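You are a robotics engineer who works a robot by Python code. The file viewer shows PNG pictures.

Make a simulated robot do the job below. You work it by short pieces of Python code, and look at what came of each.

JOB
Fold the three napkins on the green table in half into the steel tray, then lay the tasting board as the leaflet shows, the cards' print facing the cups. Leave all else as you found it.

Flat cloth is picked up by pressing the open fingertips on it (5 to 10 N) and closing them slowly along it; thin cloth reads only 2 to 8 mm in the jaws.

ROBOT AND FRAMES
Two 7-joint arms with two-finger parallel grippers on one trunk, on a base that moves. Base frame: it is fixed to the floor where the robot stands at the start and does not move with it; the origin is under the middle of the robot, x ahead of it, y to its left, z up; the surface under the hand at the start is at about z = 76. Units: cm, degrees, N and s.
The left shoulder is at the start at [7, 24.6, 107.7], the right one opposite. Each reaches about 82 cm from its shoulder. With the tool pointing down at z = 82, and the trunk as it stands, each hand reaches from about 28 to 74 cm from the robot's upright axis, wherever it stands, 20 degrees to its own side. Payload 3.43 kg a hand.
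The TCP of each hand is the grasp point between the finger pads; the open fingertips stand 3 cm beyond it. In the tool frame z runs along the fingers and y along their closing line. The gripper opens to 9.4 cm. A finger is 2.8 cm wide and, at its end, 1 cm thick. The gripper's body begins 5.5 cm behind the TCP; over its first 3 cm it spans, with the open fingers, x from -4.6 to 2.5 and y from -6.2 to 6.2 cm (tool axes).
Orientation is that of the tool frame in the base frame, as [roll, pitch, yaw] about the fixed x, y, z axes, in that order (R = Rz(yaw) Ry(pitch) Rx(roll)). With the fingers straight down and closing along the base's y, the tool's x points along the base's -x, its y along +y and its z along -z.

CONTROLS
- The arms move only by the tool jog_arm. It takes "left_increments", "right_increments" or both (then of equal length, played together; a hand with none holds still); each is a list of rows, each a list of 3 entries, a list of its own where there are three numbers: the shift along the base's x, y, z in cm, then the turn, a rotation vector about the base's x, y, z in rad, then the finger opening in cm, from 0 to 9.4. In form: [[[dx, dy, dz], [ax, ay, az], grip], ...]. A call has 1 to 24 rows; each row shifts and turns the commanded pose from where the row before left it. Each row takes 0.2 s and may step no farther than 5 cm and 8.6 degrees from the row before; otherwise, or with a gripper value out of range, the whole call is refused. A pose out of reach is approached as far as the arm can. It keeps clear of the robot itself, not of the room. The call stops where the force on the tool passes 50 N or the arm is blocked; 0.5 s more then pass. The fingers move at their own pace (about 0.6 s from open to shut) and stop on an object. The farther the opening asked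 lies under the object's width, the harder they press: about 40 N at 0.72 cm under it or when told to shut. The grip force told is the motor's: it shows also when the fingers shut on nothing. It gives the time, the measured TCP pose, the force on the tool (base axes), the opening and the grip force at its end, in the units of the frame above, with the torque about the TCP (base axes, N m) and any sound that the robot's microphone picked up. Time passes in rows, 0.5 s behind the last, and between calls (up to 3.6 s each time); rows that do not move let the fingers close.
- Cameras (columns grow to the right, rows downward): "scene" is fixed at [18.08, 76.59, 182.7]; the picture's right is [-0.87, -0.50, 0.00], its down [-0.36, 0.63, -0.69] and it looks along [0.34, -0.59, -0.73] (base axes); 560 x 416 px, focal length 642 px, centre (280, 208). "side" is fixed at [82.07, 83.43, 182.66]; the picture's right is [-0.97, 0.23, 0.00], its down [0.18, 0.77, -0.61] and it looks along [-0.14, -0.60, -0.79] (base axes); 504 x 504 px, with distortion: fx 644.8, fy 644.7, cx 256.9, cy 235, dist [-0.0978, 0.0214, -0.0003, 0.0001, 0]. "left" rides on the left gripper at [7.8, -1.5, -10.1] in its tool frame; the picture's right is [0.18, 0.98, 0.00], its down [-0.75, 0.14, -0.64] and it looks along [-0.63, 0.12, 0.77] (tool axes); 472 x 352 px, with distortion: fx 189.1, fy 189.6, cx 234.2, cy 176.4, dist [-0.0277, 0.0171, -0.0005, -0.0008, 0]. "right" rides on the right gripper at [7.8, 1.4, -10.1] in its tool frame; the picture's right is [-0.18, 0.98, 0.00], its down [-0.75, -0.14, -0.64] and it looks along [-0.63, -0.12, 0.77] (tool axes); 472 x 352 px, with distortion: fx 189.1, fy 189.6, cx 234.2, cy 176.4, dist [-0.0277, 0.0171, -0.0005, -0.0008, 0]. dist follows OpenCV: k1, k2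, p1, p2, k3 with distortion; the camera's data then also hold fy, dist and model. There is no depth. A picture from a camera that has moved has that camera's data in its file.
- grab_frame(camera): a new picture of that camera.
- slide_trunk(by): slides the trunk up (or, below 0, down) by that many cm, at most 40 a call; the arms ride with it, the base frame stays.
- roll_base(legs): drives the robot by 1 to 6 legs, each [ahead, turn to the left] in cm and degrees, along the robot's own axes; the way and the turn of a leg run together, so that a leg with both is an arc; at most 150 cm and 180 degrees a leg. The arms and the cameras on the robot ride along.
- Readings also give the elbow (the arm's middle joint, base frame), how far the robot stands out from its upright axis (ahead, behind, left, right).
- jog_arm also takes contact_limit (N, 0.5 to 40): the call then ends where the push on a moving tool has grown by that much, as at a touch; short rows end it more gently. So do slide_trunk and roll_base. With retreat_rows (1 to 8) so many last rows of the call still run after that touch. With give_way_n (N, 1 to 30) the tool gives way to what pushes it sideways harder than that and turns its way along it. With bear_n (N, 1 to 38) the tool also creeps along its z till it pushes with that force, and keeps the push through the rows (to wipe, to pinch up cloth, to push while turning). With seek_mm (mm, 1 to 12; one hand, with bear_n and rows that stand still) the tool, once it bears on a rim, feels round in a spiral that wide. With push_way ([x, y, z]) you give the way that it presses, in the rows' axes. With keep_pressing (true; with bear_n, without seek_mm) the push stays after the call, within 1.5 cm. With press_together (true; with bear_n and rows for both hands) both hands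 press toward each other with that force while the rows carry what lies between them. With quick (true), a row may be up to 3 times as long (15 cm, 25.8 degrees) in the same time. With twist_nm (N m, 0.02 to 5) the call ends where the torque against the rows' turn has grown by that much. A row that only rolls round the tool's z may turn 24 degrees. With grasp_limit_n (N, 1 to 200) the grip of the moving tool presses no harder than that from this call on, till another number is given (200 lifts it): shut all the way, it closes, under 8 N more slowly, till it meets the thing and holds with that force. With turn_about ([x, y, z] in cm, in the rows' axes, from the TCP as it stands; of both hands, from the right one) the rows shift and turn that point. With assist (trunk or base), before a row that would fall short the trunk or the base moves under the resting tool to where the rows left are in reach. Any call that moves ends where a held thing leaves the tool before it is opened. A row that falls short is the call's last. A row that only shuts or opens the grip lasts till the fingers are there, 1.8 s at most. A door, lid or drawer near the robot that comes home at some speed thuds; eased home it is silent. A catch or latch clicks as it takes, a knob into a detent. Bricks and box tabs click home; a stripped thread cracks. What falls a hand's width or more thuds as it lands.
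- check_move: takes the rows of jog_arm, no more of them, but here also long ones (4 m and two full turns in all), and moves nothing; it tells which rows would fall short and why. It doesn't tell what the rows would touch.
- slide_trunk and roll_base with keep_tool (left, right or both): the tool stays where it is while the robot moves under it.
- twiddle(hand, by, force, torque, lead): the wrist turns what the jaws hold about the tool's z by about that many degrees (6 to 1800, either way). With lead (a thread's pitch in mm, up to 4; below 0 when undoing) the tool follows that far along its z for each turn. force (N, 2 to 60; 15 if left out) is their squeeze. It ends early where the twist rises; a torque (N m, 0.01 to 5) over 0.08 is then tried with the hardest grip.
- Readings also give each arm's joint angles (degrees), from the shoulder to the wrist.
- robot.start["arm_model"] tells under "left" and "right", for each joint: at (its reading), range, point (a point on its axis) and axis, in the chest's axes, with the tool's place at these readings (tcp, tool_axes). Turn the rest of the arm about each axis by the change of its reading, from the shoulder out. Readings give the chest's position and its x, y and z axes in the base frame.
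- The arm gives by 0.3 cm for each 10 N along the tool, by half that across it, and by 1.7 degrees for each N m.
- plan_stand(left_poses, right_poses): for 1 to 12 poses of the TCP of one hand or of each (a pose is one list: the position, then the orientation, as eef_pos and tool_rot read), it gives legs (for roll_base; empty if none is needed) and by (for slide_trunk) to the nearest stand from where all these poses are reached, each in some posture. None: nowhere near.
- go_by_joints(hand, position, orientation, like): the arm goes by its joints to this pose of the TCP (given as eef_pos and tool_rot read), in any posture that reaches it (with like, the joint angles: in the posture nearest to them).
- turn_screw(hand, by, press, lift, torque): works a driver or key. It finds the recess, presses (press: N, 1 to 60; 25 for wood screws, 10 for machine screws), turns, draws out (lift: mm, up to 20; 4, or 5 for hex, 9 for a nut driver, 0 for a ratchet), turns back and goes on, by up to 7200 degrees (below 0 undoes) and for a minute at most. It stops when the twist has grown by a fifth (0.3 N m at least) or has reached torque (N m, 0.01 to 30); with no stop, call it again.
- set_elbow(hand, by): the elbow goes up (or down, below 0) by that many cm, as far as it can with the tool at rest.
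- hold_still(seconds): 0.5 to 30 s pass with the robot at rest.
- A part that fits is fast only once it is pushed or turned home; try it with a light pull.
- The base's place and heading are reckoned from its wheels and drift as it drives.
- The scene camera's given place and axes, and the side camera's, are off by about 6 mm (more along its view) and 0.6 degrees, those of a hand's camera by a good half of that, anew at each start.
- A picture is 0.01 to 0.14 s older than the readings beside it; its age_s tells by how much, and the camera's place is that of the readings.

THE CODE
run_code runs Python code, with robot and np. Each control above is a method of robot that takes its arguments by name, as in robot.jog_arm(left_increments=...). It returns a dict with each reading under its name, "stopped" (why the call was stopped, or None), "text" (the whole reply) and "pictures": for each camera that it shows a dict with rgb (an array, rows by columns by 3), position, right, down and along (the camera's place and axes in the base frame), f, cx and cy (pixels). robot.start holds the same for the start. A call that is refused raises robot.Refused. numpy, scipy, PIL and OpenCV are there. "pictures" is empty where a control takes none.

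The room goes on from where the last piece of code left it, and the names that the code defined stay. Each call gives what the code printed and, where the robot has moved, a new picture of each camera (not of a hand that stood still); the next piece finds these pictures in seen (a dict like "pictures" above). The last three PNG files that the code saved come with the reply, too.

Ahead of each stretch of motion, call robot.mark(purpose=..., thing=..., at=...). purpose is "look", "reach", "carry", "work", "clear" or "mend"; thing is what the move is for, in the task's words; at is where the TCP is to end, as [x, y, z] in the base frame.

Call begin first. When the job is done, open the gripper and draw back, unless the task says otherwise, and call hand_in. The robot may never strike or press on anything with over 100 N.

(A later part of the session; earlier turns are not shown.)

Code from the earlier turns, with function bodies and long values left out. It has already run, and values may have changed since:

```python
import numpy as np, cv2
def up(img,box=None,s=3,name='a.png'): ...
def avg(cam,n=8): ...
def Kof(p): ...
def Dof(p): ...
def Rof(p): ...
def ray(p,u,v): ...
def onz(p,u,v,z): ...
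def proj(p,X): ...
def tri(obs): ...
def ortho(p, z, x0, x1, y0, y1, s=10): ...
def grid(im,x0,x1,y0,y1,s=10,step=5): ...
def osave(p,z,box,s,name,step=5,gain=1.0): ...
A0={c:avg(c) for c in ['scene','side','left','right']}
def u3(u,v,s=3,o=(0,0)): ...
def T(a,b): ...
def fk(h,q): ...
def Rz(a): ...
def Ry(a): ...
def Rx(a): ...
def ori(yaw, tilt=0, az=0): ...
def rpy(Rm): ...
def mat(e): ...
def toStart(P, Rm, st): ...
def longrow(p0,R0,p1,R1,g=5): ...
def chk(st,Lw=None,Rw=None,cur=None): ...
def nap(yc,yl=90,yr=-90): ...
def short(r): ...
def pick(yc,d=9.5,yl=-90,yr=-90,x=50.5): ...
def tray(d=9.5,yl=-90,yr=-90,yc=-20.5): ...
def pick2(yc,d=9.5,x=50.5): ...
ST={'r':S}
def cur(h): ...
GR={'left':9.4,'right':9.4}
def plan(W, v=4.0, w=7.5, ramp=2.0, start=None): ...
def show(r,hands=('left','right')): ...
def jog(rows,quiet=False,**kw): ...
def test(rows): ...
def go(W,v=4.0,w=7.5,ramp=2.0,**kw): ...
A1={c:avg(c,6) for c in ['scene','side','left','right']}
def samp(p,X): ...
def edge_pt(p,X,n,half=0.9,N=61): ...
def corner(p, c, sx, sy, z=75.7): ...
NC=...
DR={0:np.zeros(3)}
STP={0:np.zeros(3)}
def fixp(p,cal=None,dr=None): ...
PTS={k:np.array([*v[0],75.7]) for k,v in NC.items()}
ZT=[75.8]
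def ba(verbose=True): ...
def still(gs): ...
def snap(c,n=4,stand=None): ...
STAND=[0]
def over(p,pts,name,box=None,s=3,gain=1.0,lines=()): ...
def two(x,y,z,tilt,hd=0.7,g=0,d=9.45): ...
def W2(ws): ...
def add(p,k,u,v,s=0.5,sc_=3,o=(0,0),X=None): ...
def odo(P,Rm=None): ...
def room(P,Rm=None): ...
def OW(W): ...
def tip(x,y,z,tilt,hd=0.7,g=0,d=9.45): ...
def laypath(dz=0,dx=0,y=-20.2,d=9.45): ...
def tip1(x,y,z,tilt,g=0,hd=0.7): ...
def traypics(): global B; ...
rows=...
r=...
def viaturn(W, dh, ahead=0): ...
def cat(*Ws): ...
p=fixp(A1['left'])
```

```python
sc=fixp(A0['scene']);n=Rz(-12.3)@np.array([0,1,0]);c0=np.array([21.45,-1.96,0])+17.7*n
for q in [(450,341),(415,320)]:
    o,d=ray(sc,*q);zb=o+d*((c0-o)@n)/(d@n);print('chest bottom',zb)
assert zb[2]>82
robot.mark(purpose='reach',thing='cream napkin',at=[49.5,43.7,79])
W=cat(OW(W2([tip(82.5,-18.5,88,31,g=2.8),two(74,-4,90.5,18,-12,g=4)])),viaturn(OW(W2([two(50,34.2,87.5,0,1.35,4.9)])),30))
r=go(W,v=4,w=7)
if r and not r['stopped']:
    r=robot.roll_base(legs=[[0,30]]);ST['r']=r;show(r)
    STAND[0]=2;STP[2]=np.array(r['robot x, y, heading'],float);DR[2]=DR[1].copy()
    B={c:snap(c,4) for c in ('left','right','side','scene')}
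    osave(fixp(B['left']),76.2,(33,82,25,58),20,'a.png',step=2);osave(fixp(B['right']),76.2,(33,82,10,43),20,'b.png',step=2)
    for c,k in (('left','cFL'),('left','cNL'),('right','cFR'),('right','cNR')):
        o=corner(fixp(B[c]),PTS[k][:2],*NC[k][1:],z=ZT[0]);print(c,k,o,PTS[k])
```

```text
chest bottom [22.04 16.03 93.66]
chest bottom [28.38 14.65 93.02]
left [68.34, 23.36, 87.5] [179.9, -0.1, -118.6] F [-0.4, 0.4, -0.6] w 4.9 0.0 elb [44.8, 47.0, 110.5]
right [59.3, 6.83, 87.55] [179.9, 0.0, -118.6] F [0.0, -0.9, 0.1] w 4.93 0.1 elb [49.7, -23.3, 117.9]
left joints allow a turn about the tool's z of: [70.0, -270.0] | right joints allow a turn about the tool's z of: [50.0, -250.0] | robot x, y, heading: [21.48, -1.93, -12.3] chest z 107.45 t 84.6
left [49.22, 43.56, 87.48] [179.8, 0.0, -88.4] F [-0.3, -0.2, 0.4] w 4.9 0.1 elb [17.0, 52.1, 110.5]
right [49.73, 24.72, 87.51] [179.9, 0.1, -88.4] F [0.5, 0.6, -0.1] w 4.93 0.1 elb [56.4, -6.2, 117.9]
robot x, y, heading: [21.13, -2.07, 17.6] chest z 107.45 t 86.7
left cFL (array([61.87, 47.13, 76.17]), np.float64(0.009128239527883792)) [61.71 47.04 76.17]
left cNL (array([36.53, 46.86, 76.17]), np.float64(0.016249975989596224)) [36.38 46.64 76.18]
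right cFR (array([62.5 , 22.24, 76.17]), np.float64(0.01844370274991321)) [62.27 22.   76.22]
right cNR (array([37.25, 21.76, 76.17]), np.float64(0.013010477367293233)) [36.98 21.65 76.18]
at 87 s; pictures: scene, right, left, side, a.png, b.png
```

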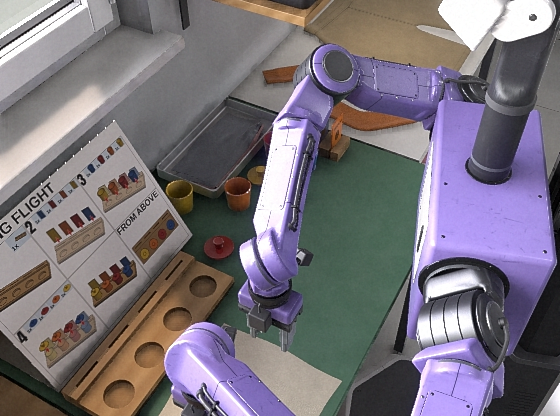

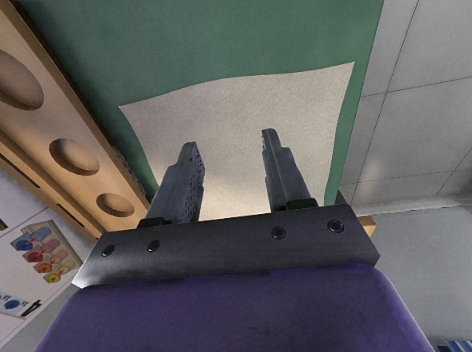

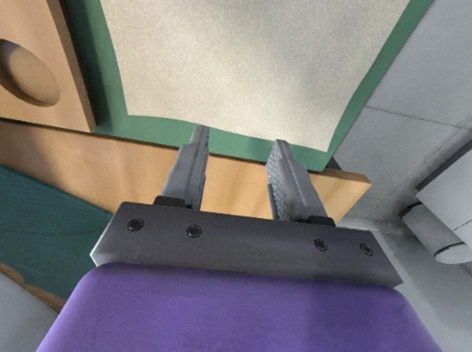

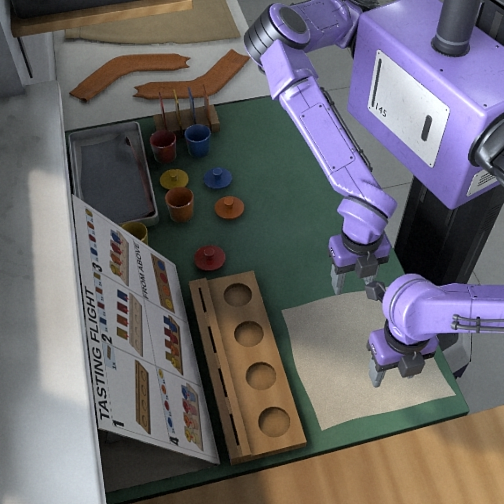

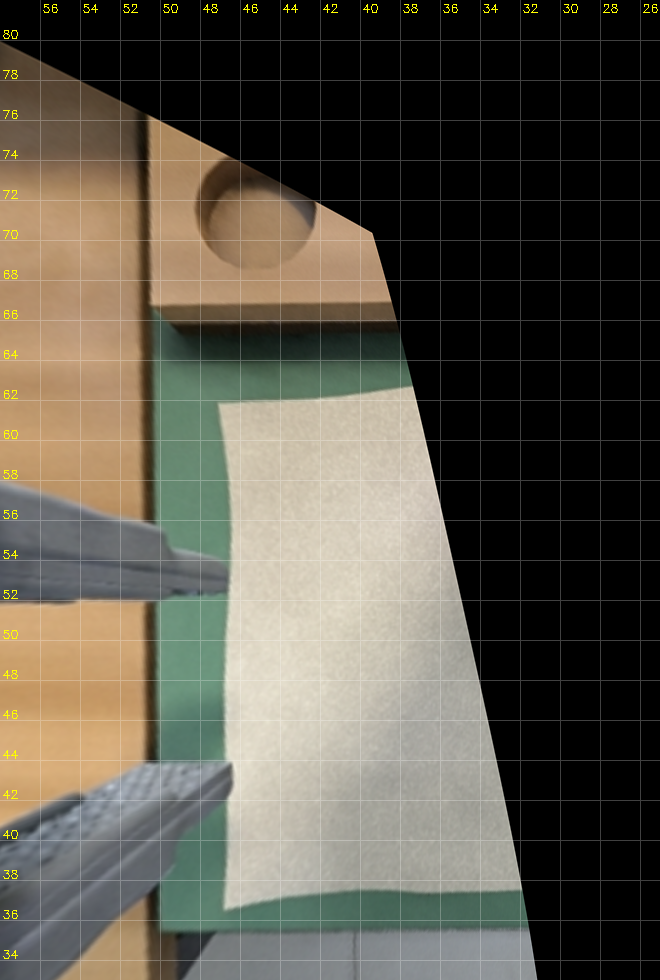

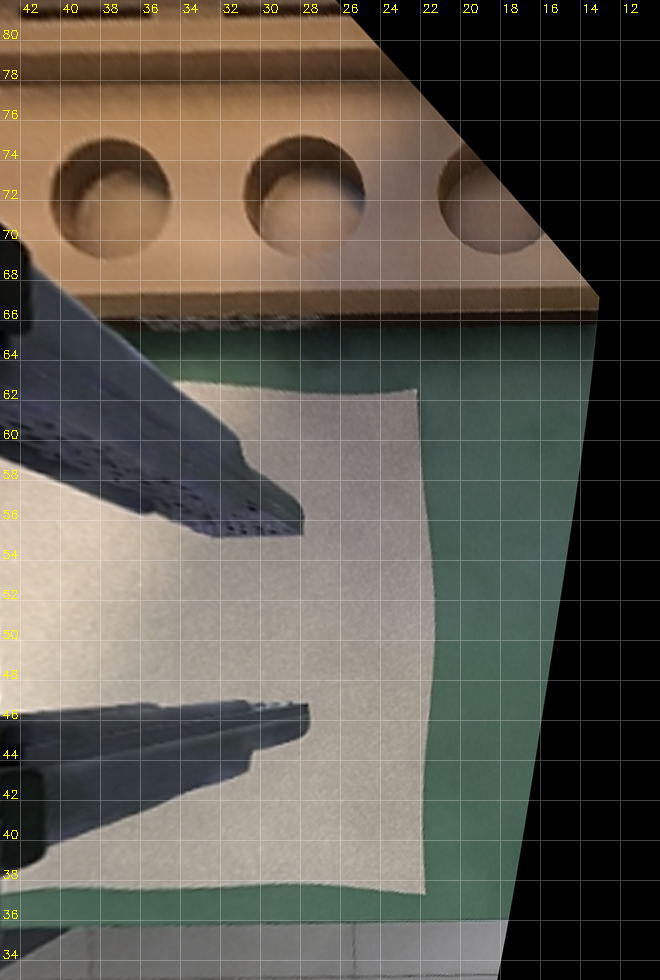

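```python
a,b=two(50.07,34.0,79.6,0,0.9,g=4.9)
a=(a[0],ori(-89.1,-0.5,0.9),4.9)
r=go(OW(W2([(a,b)])),v=3)
T0={h:np.array(r[h+'_torque']) for h in ('left','right')}
robot.mark(purpose='work',thing='cream napkin',at=[49.6,43.3,79])
gs=[4.9]*7+list(np.linspace(4.9,0.8,10)[1:])+[0,0]
r=jog({'left':still(gs),'right':still(gs)},bear_n=9)
B={c:snap(c,3) for c in ('left','right')}
osave(fixp(B['left']),76.2,(34,66,30,54),28,'a.png',step=2,gain=1.0);osave(fixp(B['right']),76.2,(34,66,14,38),28,'b.png',step=2,gain=1.1)
print(room(cur('left')[0]),room(cur('right')[0]))
```

```text
left [49.58, 43.31, 79.55] [179.7, 0.0, -88.9] F [-1.1, -0.2, -0.7] w 4.9 0.1 elb [19.8, 52.3, 110.9]
right [49.92, 24.38, 79.54] [179.9, 0.0, -88.9] F [-0.5, 0.9, -0.1] w 4.93 0.0 elb [56.8, -4.7, 114.0]
left joints allow a turn about the tool's z of: [80.0, -260.0] | right joints allow a turn about the tool's z of: [30.0, -230.0] | robot x, y, heading: [21.13, -2.07, 17.6] chest z 107.53 t 88.2
STOPPED stopped in row 16 (left hand): the held thing left the tool; the commanded pose is now the measured one
left [49.67, 43.22, 79.05] [179.8, 0.2, -89.0] F [-0.9, -0.4, 2.1] w 0.83 0.1 elb [20.2, 52.3, 111.0]
right [49.8, 24.41, 79.16] [-179.8, -0.1, -89.0] F [0.6, -0.2, 1.4] w 0.68 0.6 elb [56.5, -4.4, 113.9]
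left joints allow a turn about the tool's z of: [80.0, -260.0] | right joints allow a turn about the tool's z of: [30.0, -230.0] | robot x, y, heading: [21.13, -2.07, 17.6] | stopped in row 16 (left hand): the held thing left the tool; the commanded pose is now the measured one chest z 107.5 t 93.6
[50.02 43.4  79.05] [50.15 24.59 79.16]
at 94 s; pictures: scene, right, left, side, a.png, b.png
```

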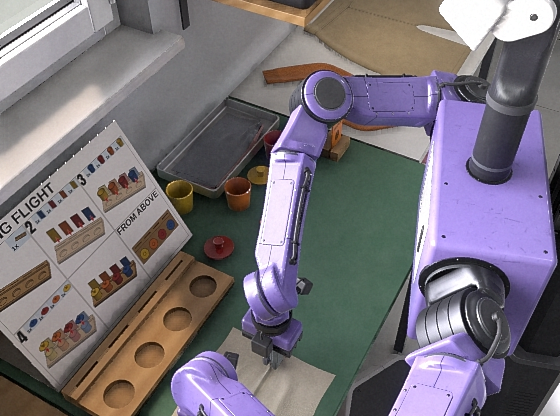

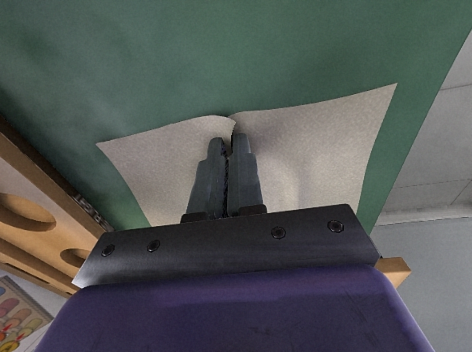

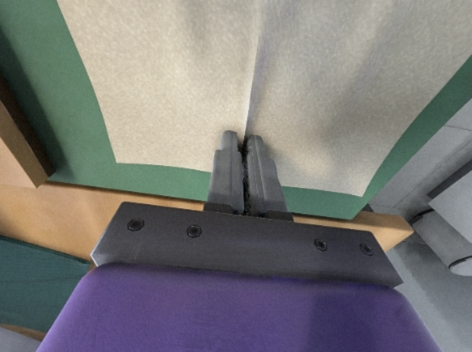

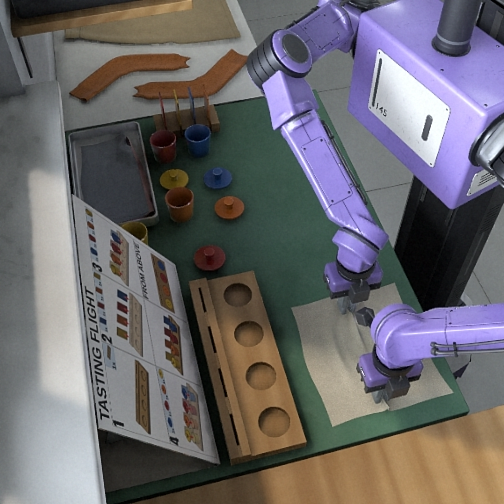

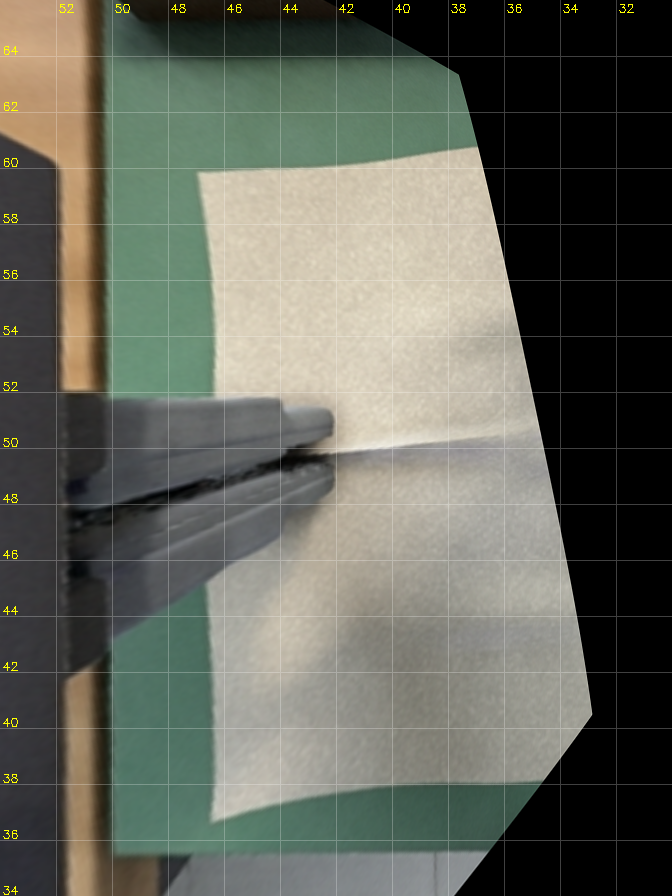

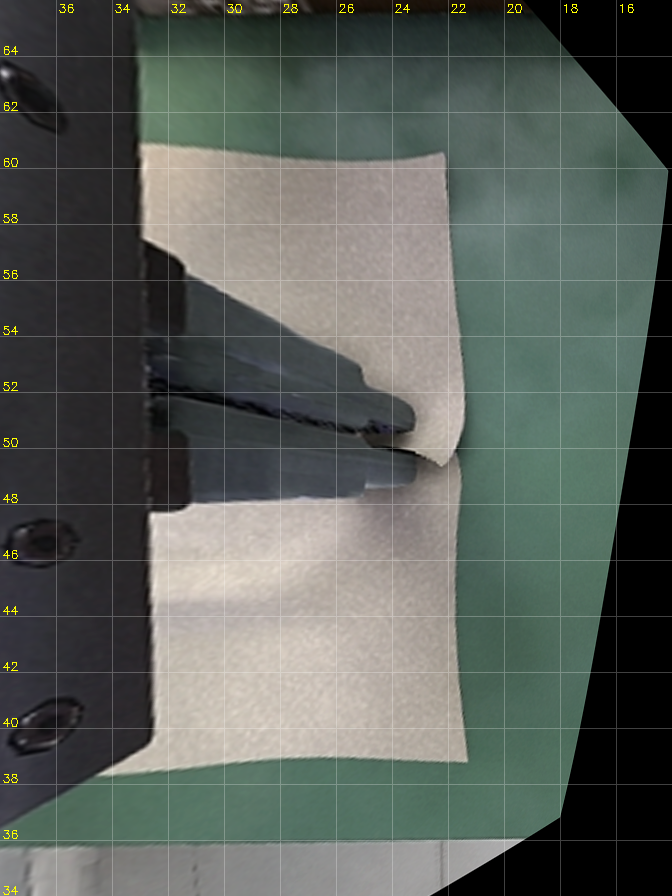

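```python
GR['left']=0.83;GR['right']=0.68
robot.mark(purpose='mend',thing='cream napkin',at=[48.4,43.25,79.6])
Rl=ori(-89.1,-0.1,0.9)
r=go(OW({'left':[(np.array([50.0,43.42,79.7]),Rl,0.9),(np.array([48.8,43.42,79.7]),Rl,3.7)]}),v=0.6,ramp=1)
B={c:snap(c,3) for c in ('left',)}
osave(fixp(B['left']),76.2,(34,66,30,54),28,'a.png',step=2,gain=1.0);over(B['left'],{},'b.png',(100,0,420,230),3)
print(room(cur('left')[0]))
```

```text
left [48.49, 43.31, 79.62] [179.9, -0.2, -89.0] F [-0.5, 0.1, -0.5] w 3.74 0.2 elb [18.2, 52.3, 110.0]
left joints allow a turn about the tool's z of: [80.0, -260.0] | robot x, y, heading: [21.13, -2.07, 17.6] chest z 107.53 t 95.0
[48.84 43.49 79.62]
at 95 s; pictures: scene, left, side, a.png, b.png
```

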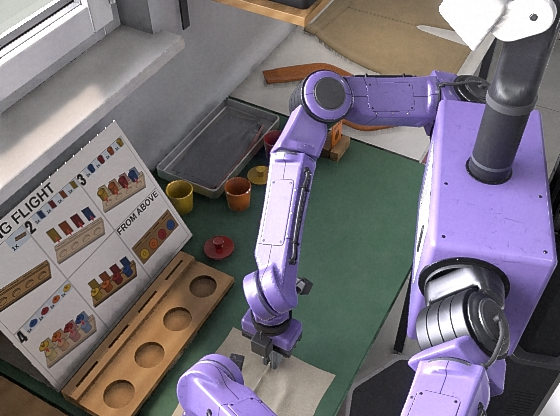

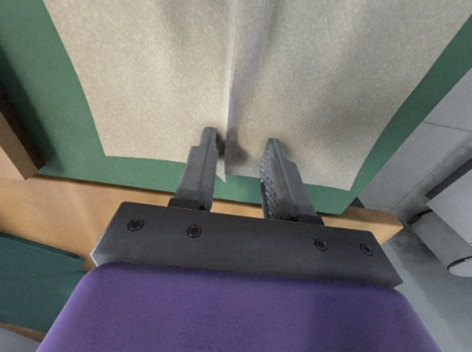

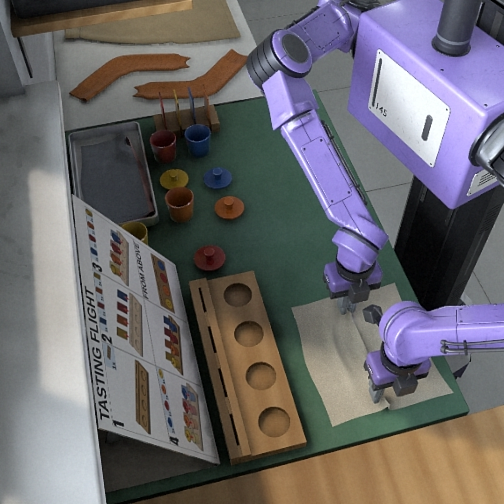

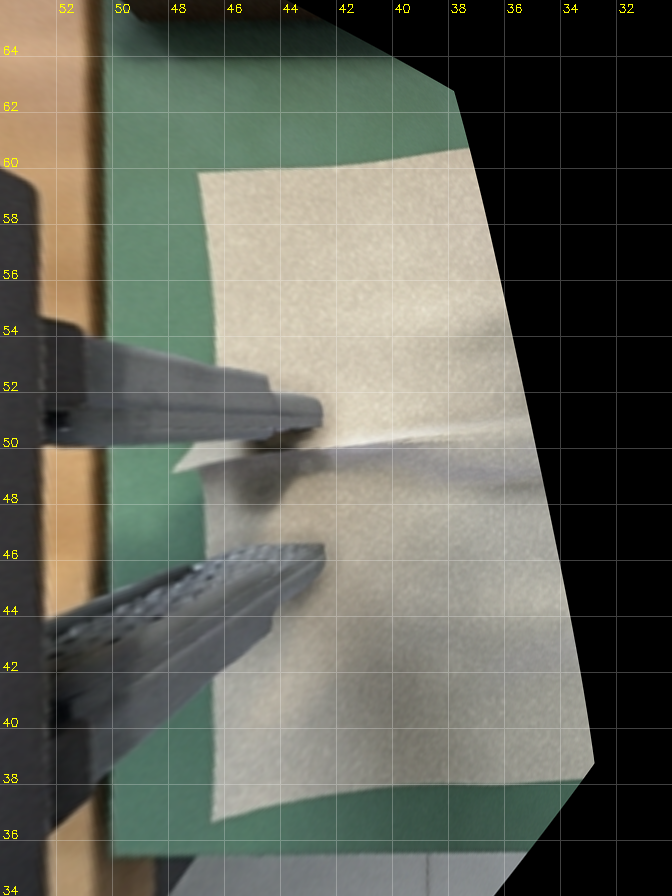

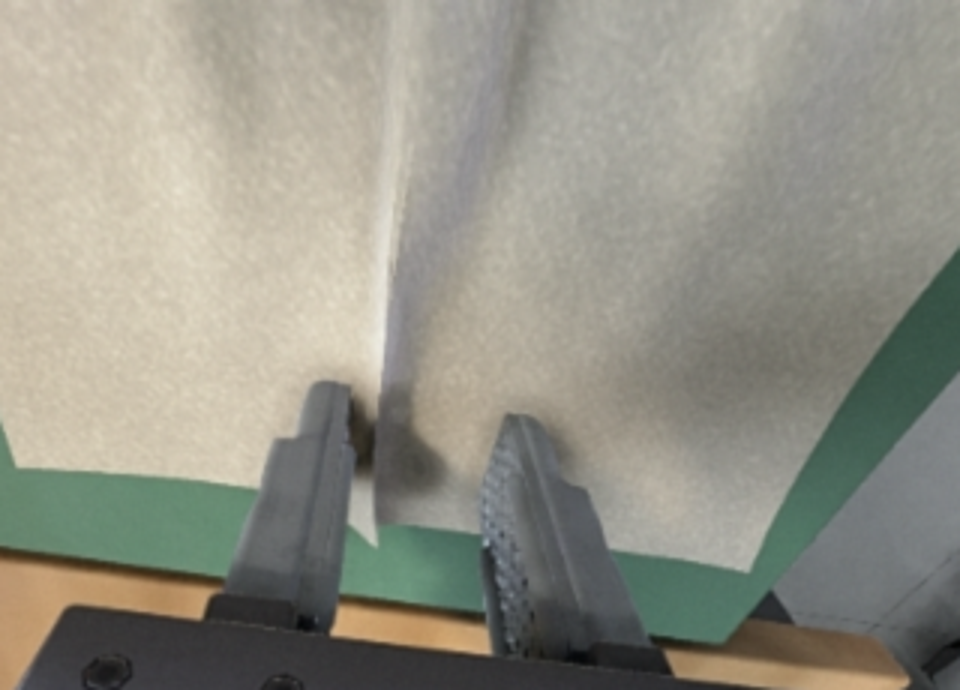

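```python
robot.mark(purpose='work',thing='cream napkin',at=[48.5,43.3,79])
gl=[3.74]*7+list(np.linspace(3.74,0,8)[1:])+[0,0];gr=[0.68]*7+[0]*9
r=jog({'left':still(gl),'right':still(gr)},bear_n=9)
B={c:snap(c,3) for c in ('left','right')}
osave(fixp(B['left']),76.2,(34,66,30,54),28,'a.png',step=2,gain=1.0);osave(fixp(B['right']),76.2,(34,66,14,38),28,'b.png',step=2,gain=1.1)
print(room(cur('left')[0]),room(cur('right')[0]))
```

```text
left [48.51, 43.14, 79.04] [179.8, 0.1, -89.2] F [-0.5, -0.5, 8.0] w 0.58 8.4 elb [18.7, 52.3, 110.2]
right [49.83, 24.43, 79.14] [-179.6, 0.1, -89.0] F [0.8, 0.0, 9.1] w 0.18 34.3 elb [56.4, -4.3, 114.1]
left joints allow a turn about the tool's z of: [80.0, -260.0] | right joints allow a turn about the tool's z of: [20.0, -230.0] | robot x, y, heading: [21.13, -2.07, 17.6] chest z 107.53 t 103.6
[48.86 43.32 79.04] [50.18 24.61 79.14]
at 104 s; pictures: scene, right, left, side, a.png, b.png
```

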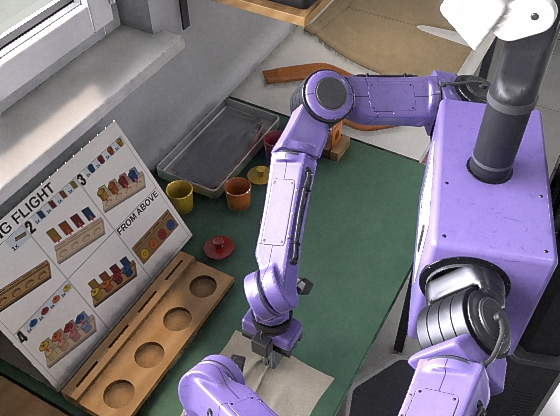

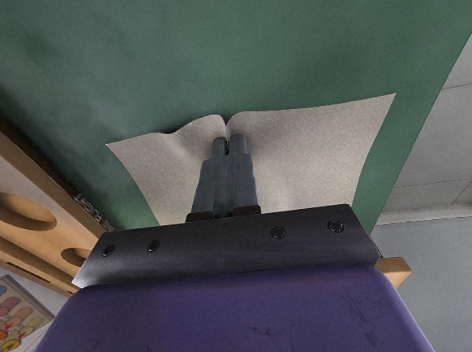

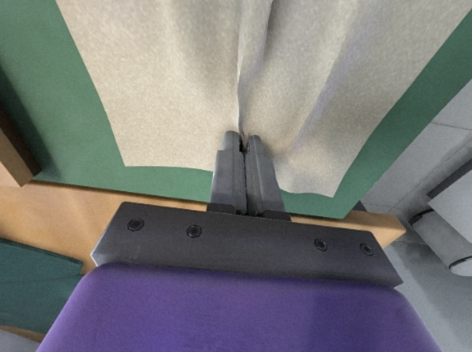

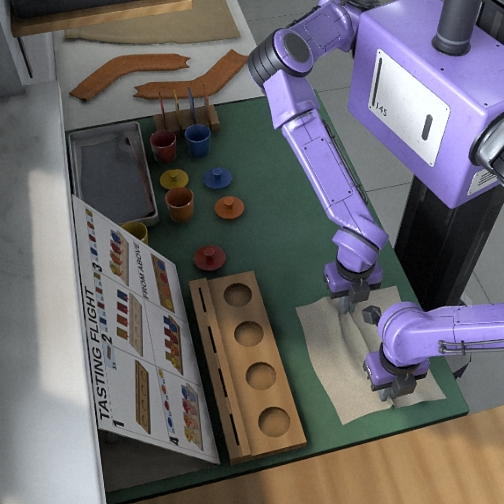

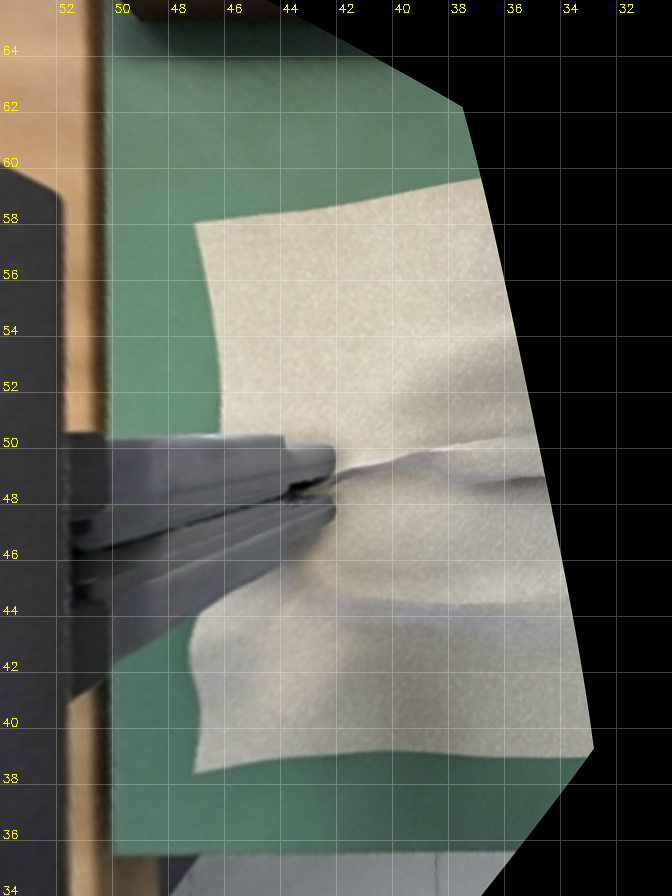

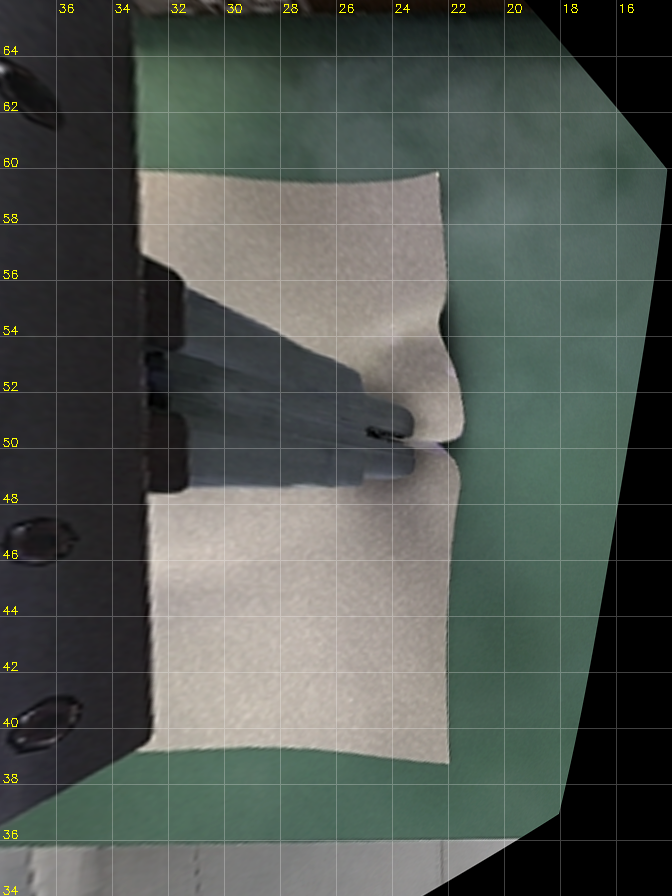

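```python
robot.mark(purpose='carry',thing='cream napkin',at=[52,37,97])
r=go(OW(W2([two(49.55,33.95,84.5,1,4,d=9.4),two(51,32.5,92,12,9,d=9.4),two(55,28,97,30,18,d=9.4)])),v=2.0,w=5)
B={c:snap(c,3) for c in ('left','right','side','scene')}
up(B['side']['rgb'],(240,200,460,420),5,'a.png');over(B['right'],{},'b.png',(150,20,350,215),5,1.2);over(B['left'],{},'c.png',(150,0,350,195),5,1.0)
```

```text
left [51.78, 36.97, 96.62] [-150.1, -0.3, -72.0] F [0.1, -0.4, -0.6] w 0.25 40.1 elb [14.6, 51.9, 108.8]
right [57.5, 18.91, 96.64] [-150.4, -0.3, -72.4] F [-0.6, -1.2, -0.3] w 0.18 34.0 elb [55.5, -13.9, 126.4]
left joints allow a turn about the tool's z of: [110.0, -230.0] | right joints allow a turn about the tool's z of: [160.0, -220.0] | robot x, y, heading: [21.13, -2.07, 17.6] chest z 107.57 t 107.2
at 107 s; pictures: scene, right, left, side, a.png, b.png, c.png
```

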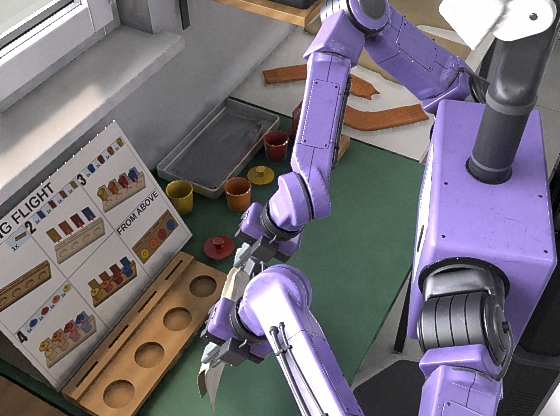

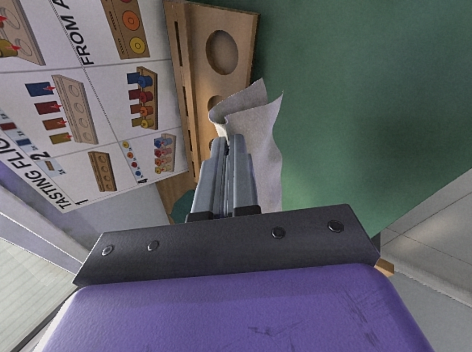

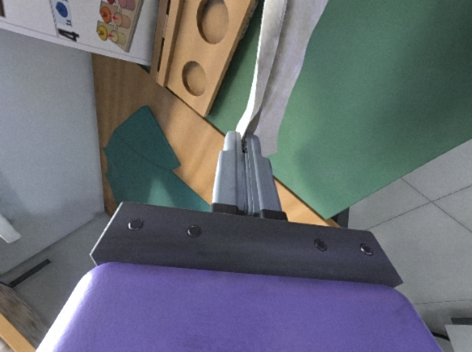

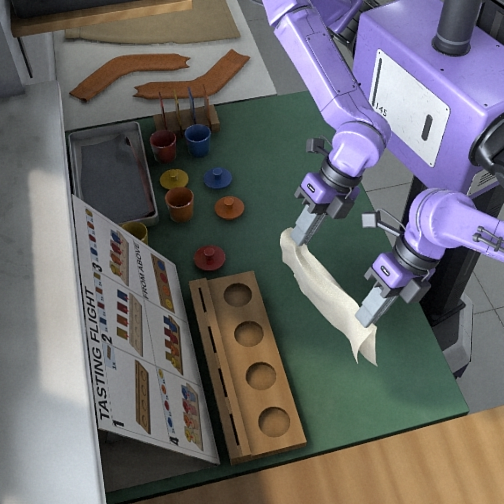

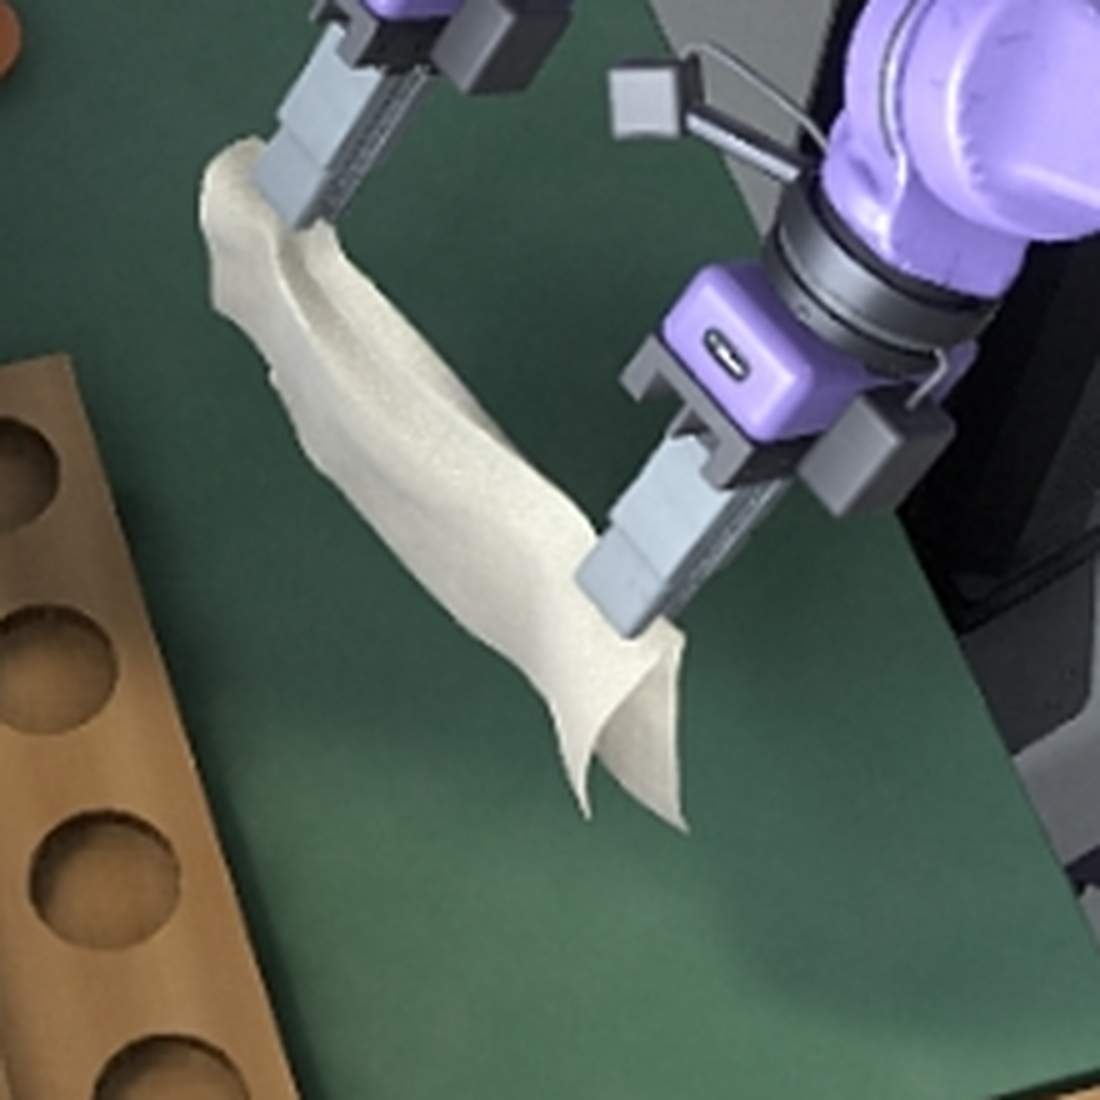

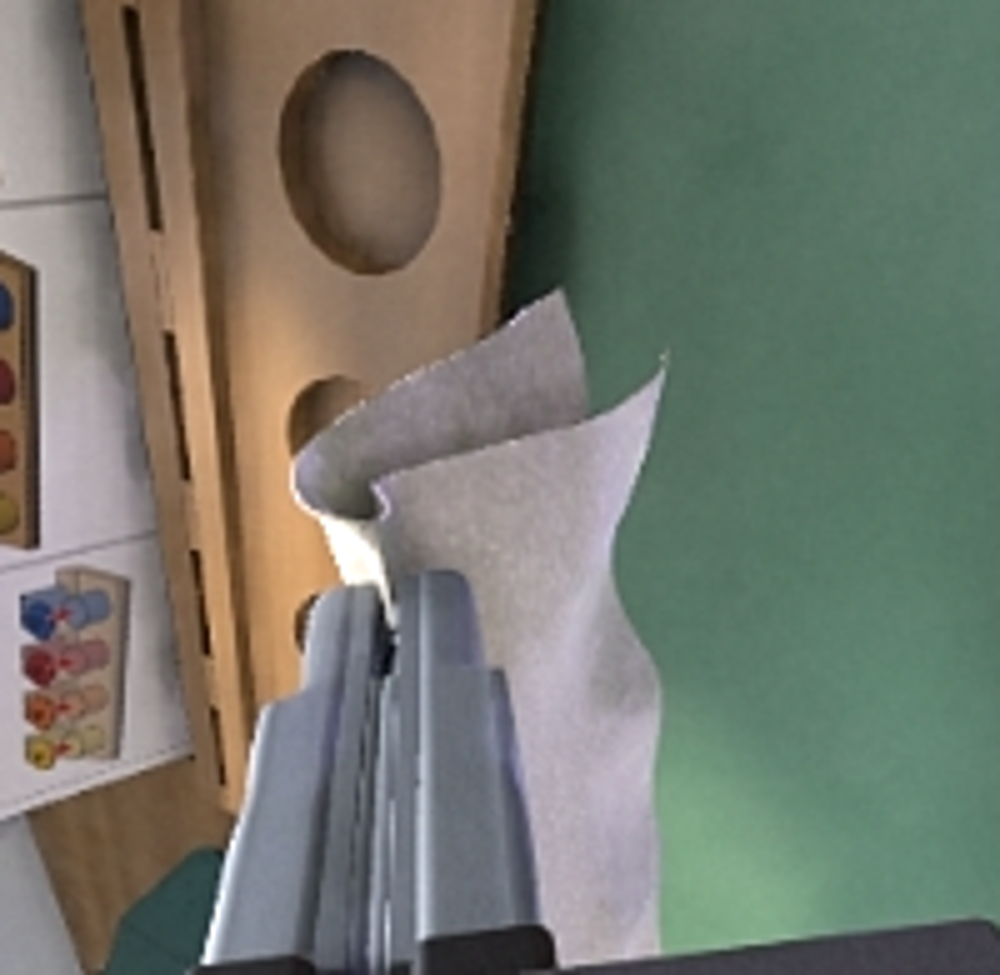

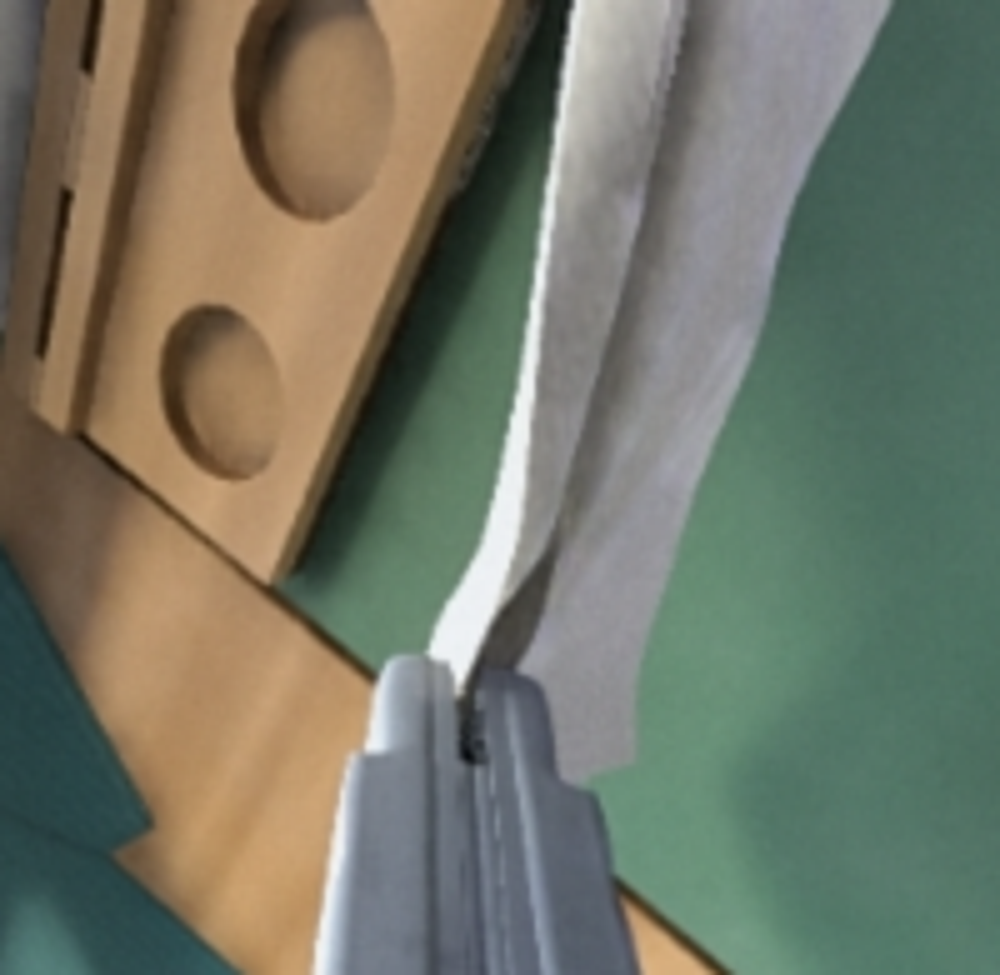

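```python
B2=B
robot.mark(purpose='carry',thing='cream napkin',at=[71.4,11.8,96.6])
r=robot.roll_base(legs=[[2.8,-35.6]]);ST['r']=r;show(r)
STAND[0]=3;STP[3]=np.array(r['robot x, y, heading'],float);DR[3]=DR[1].copy()
B={c:snap(c,4) for c in ('left','right','side','scene')}
K2={k:PTS[k] for k in ('ky','kb','ko','kr','lTR','lBR','lBL')}
over(fixp(B['right']),K2,'a.png',gain=1.3);over(fixp(B['left']),K2,'b.png',gain=1.2)
```

```text
left [71.6, 11.81, 96.61] [-150.1, -0.3, -107.6] F [-1.2, -0.4, 0.8] w 0.25 39.7 elb [50.2, 45.6, 108.9]
right [65.75, -6.19, 96.63] [-150.3, -0.3, -108.0] F [0.5, -0.4, 0.4] w 0.18 34.2 elb [44.9, -31.7, 126.4]
robot x, y, heading: [24.06, -2.27, -17.7] chest z 107.57 t 110.1
at 111 s; pictures: scene, right, left, side, a.png, b.png
```

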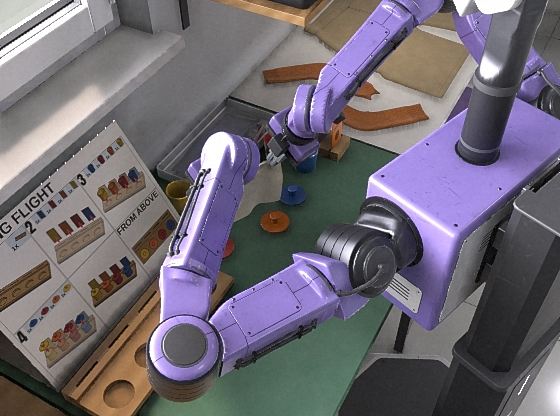

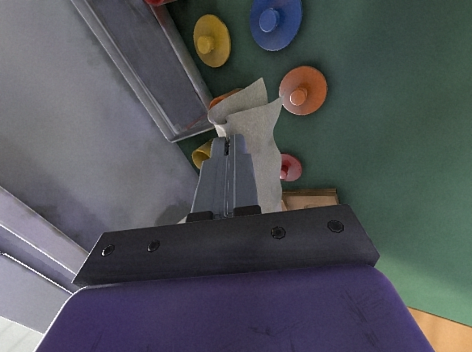

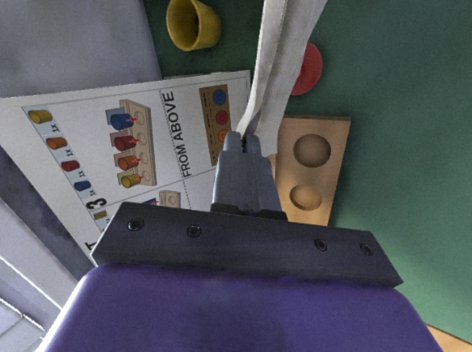

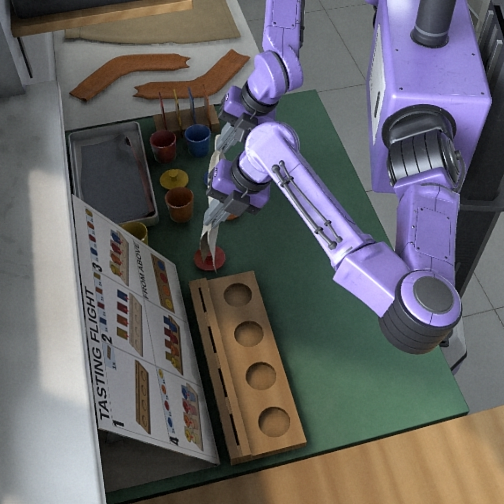

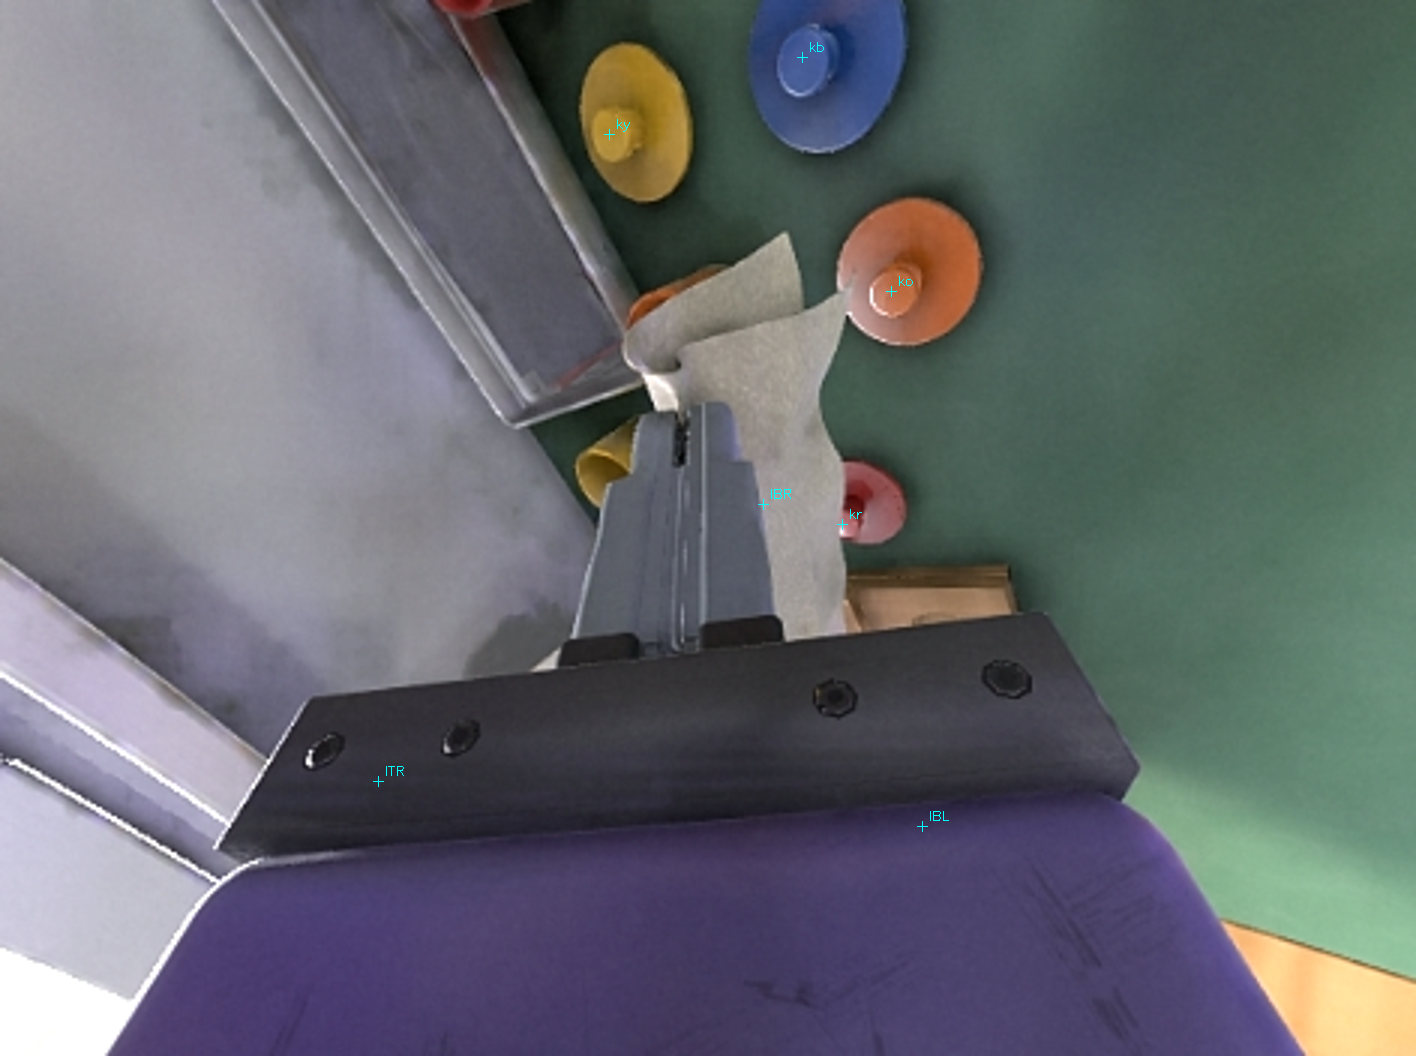

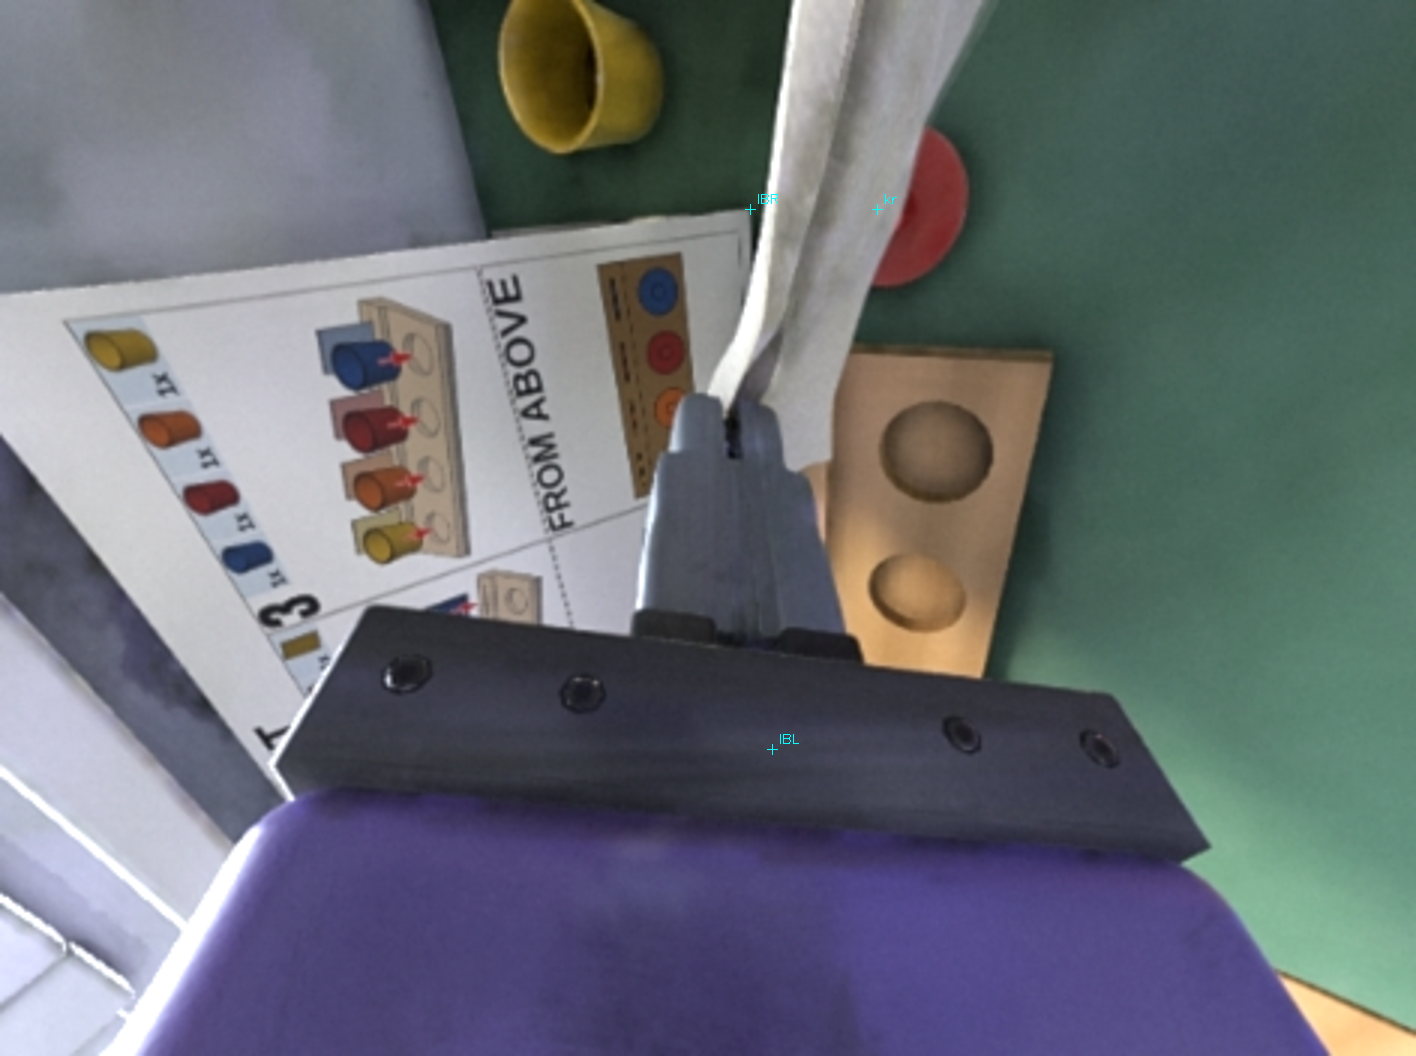

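```python
for k,a in [('ky',(613,135)),('kb',(803,62)),('ko',(892,294))]: add(B['right'],k,*a,s=0.6)
B3=B
robot.mark(purpose='carry',thing='cream napkin',at=[94.5,-10.9,92])
r=go(OW(W2([two(75,-3,97,43,-11,d=9.4),two(83,-10.5,95.9,52,-4,d=9.4),two(90,-17,94.1,48,0,d=9.4),two(94.9,-20.2,92.0,42,0.7,d=9.4)])),v=2.0,w=5,ramp=3)
B={c:snap(c,2) for c in ('left','right','side','scene')}
up(B['scene']['rgb'],(120,20,360,240),5,'a.png');over(B['right'],{},'b.png',(150,20,350,215),5,1.8);over(B['left'],{},'c.png',(190,0,390,195),5,1.8)
```

```text
left [94.46, -11.04, 92.02] [-137.7, 0.1, -89.4] F [-0.3, -0.3, -0.1] w 0.25 40.1 elb [66.2, 17.2, 115.3]
right [94.66, -29.79, 91.98] [-137.8, 0.1, -89.4] F [-1.1, -2.2, 0.3] w 0.18 34.1 elb [49.9, -38.4, 111.9]
left joints allow a turn about the tool's z of: [150.0, -250.0] | right joints allow a turn about the tool's z of: [270.0, -120.0] | robot x, y, heading: [24.06, -2.27, -17.7] chest z 107.59 t 116.1
at 116 s; pictures: scene, right, left, side, a.png, b.png, c.png
```

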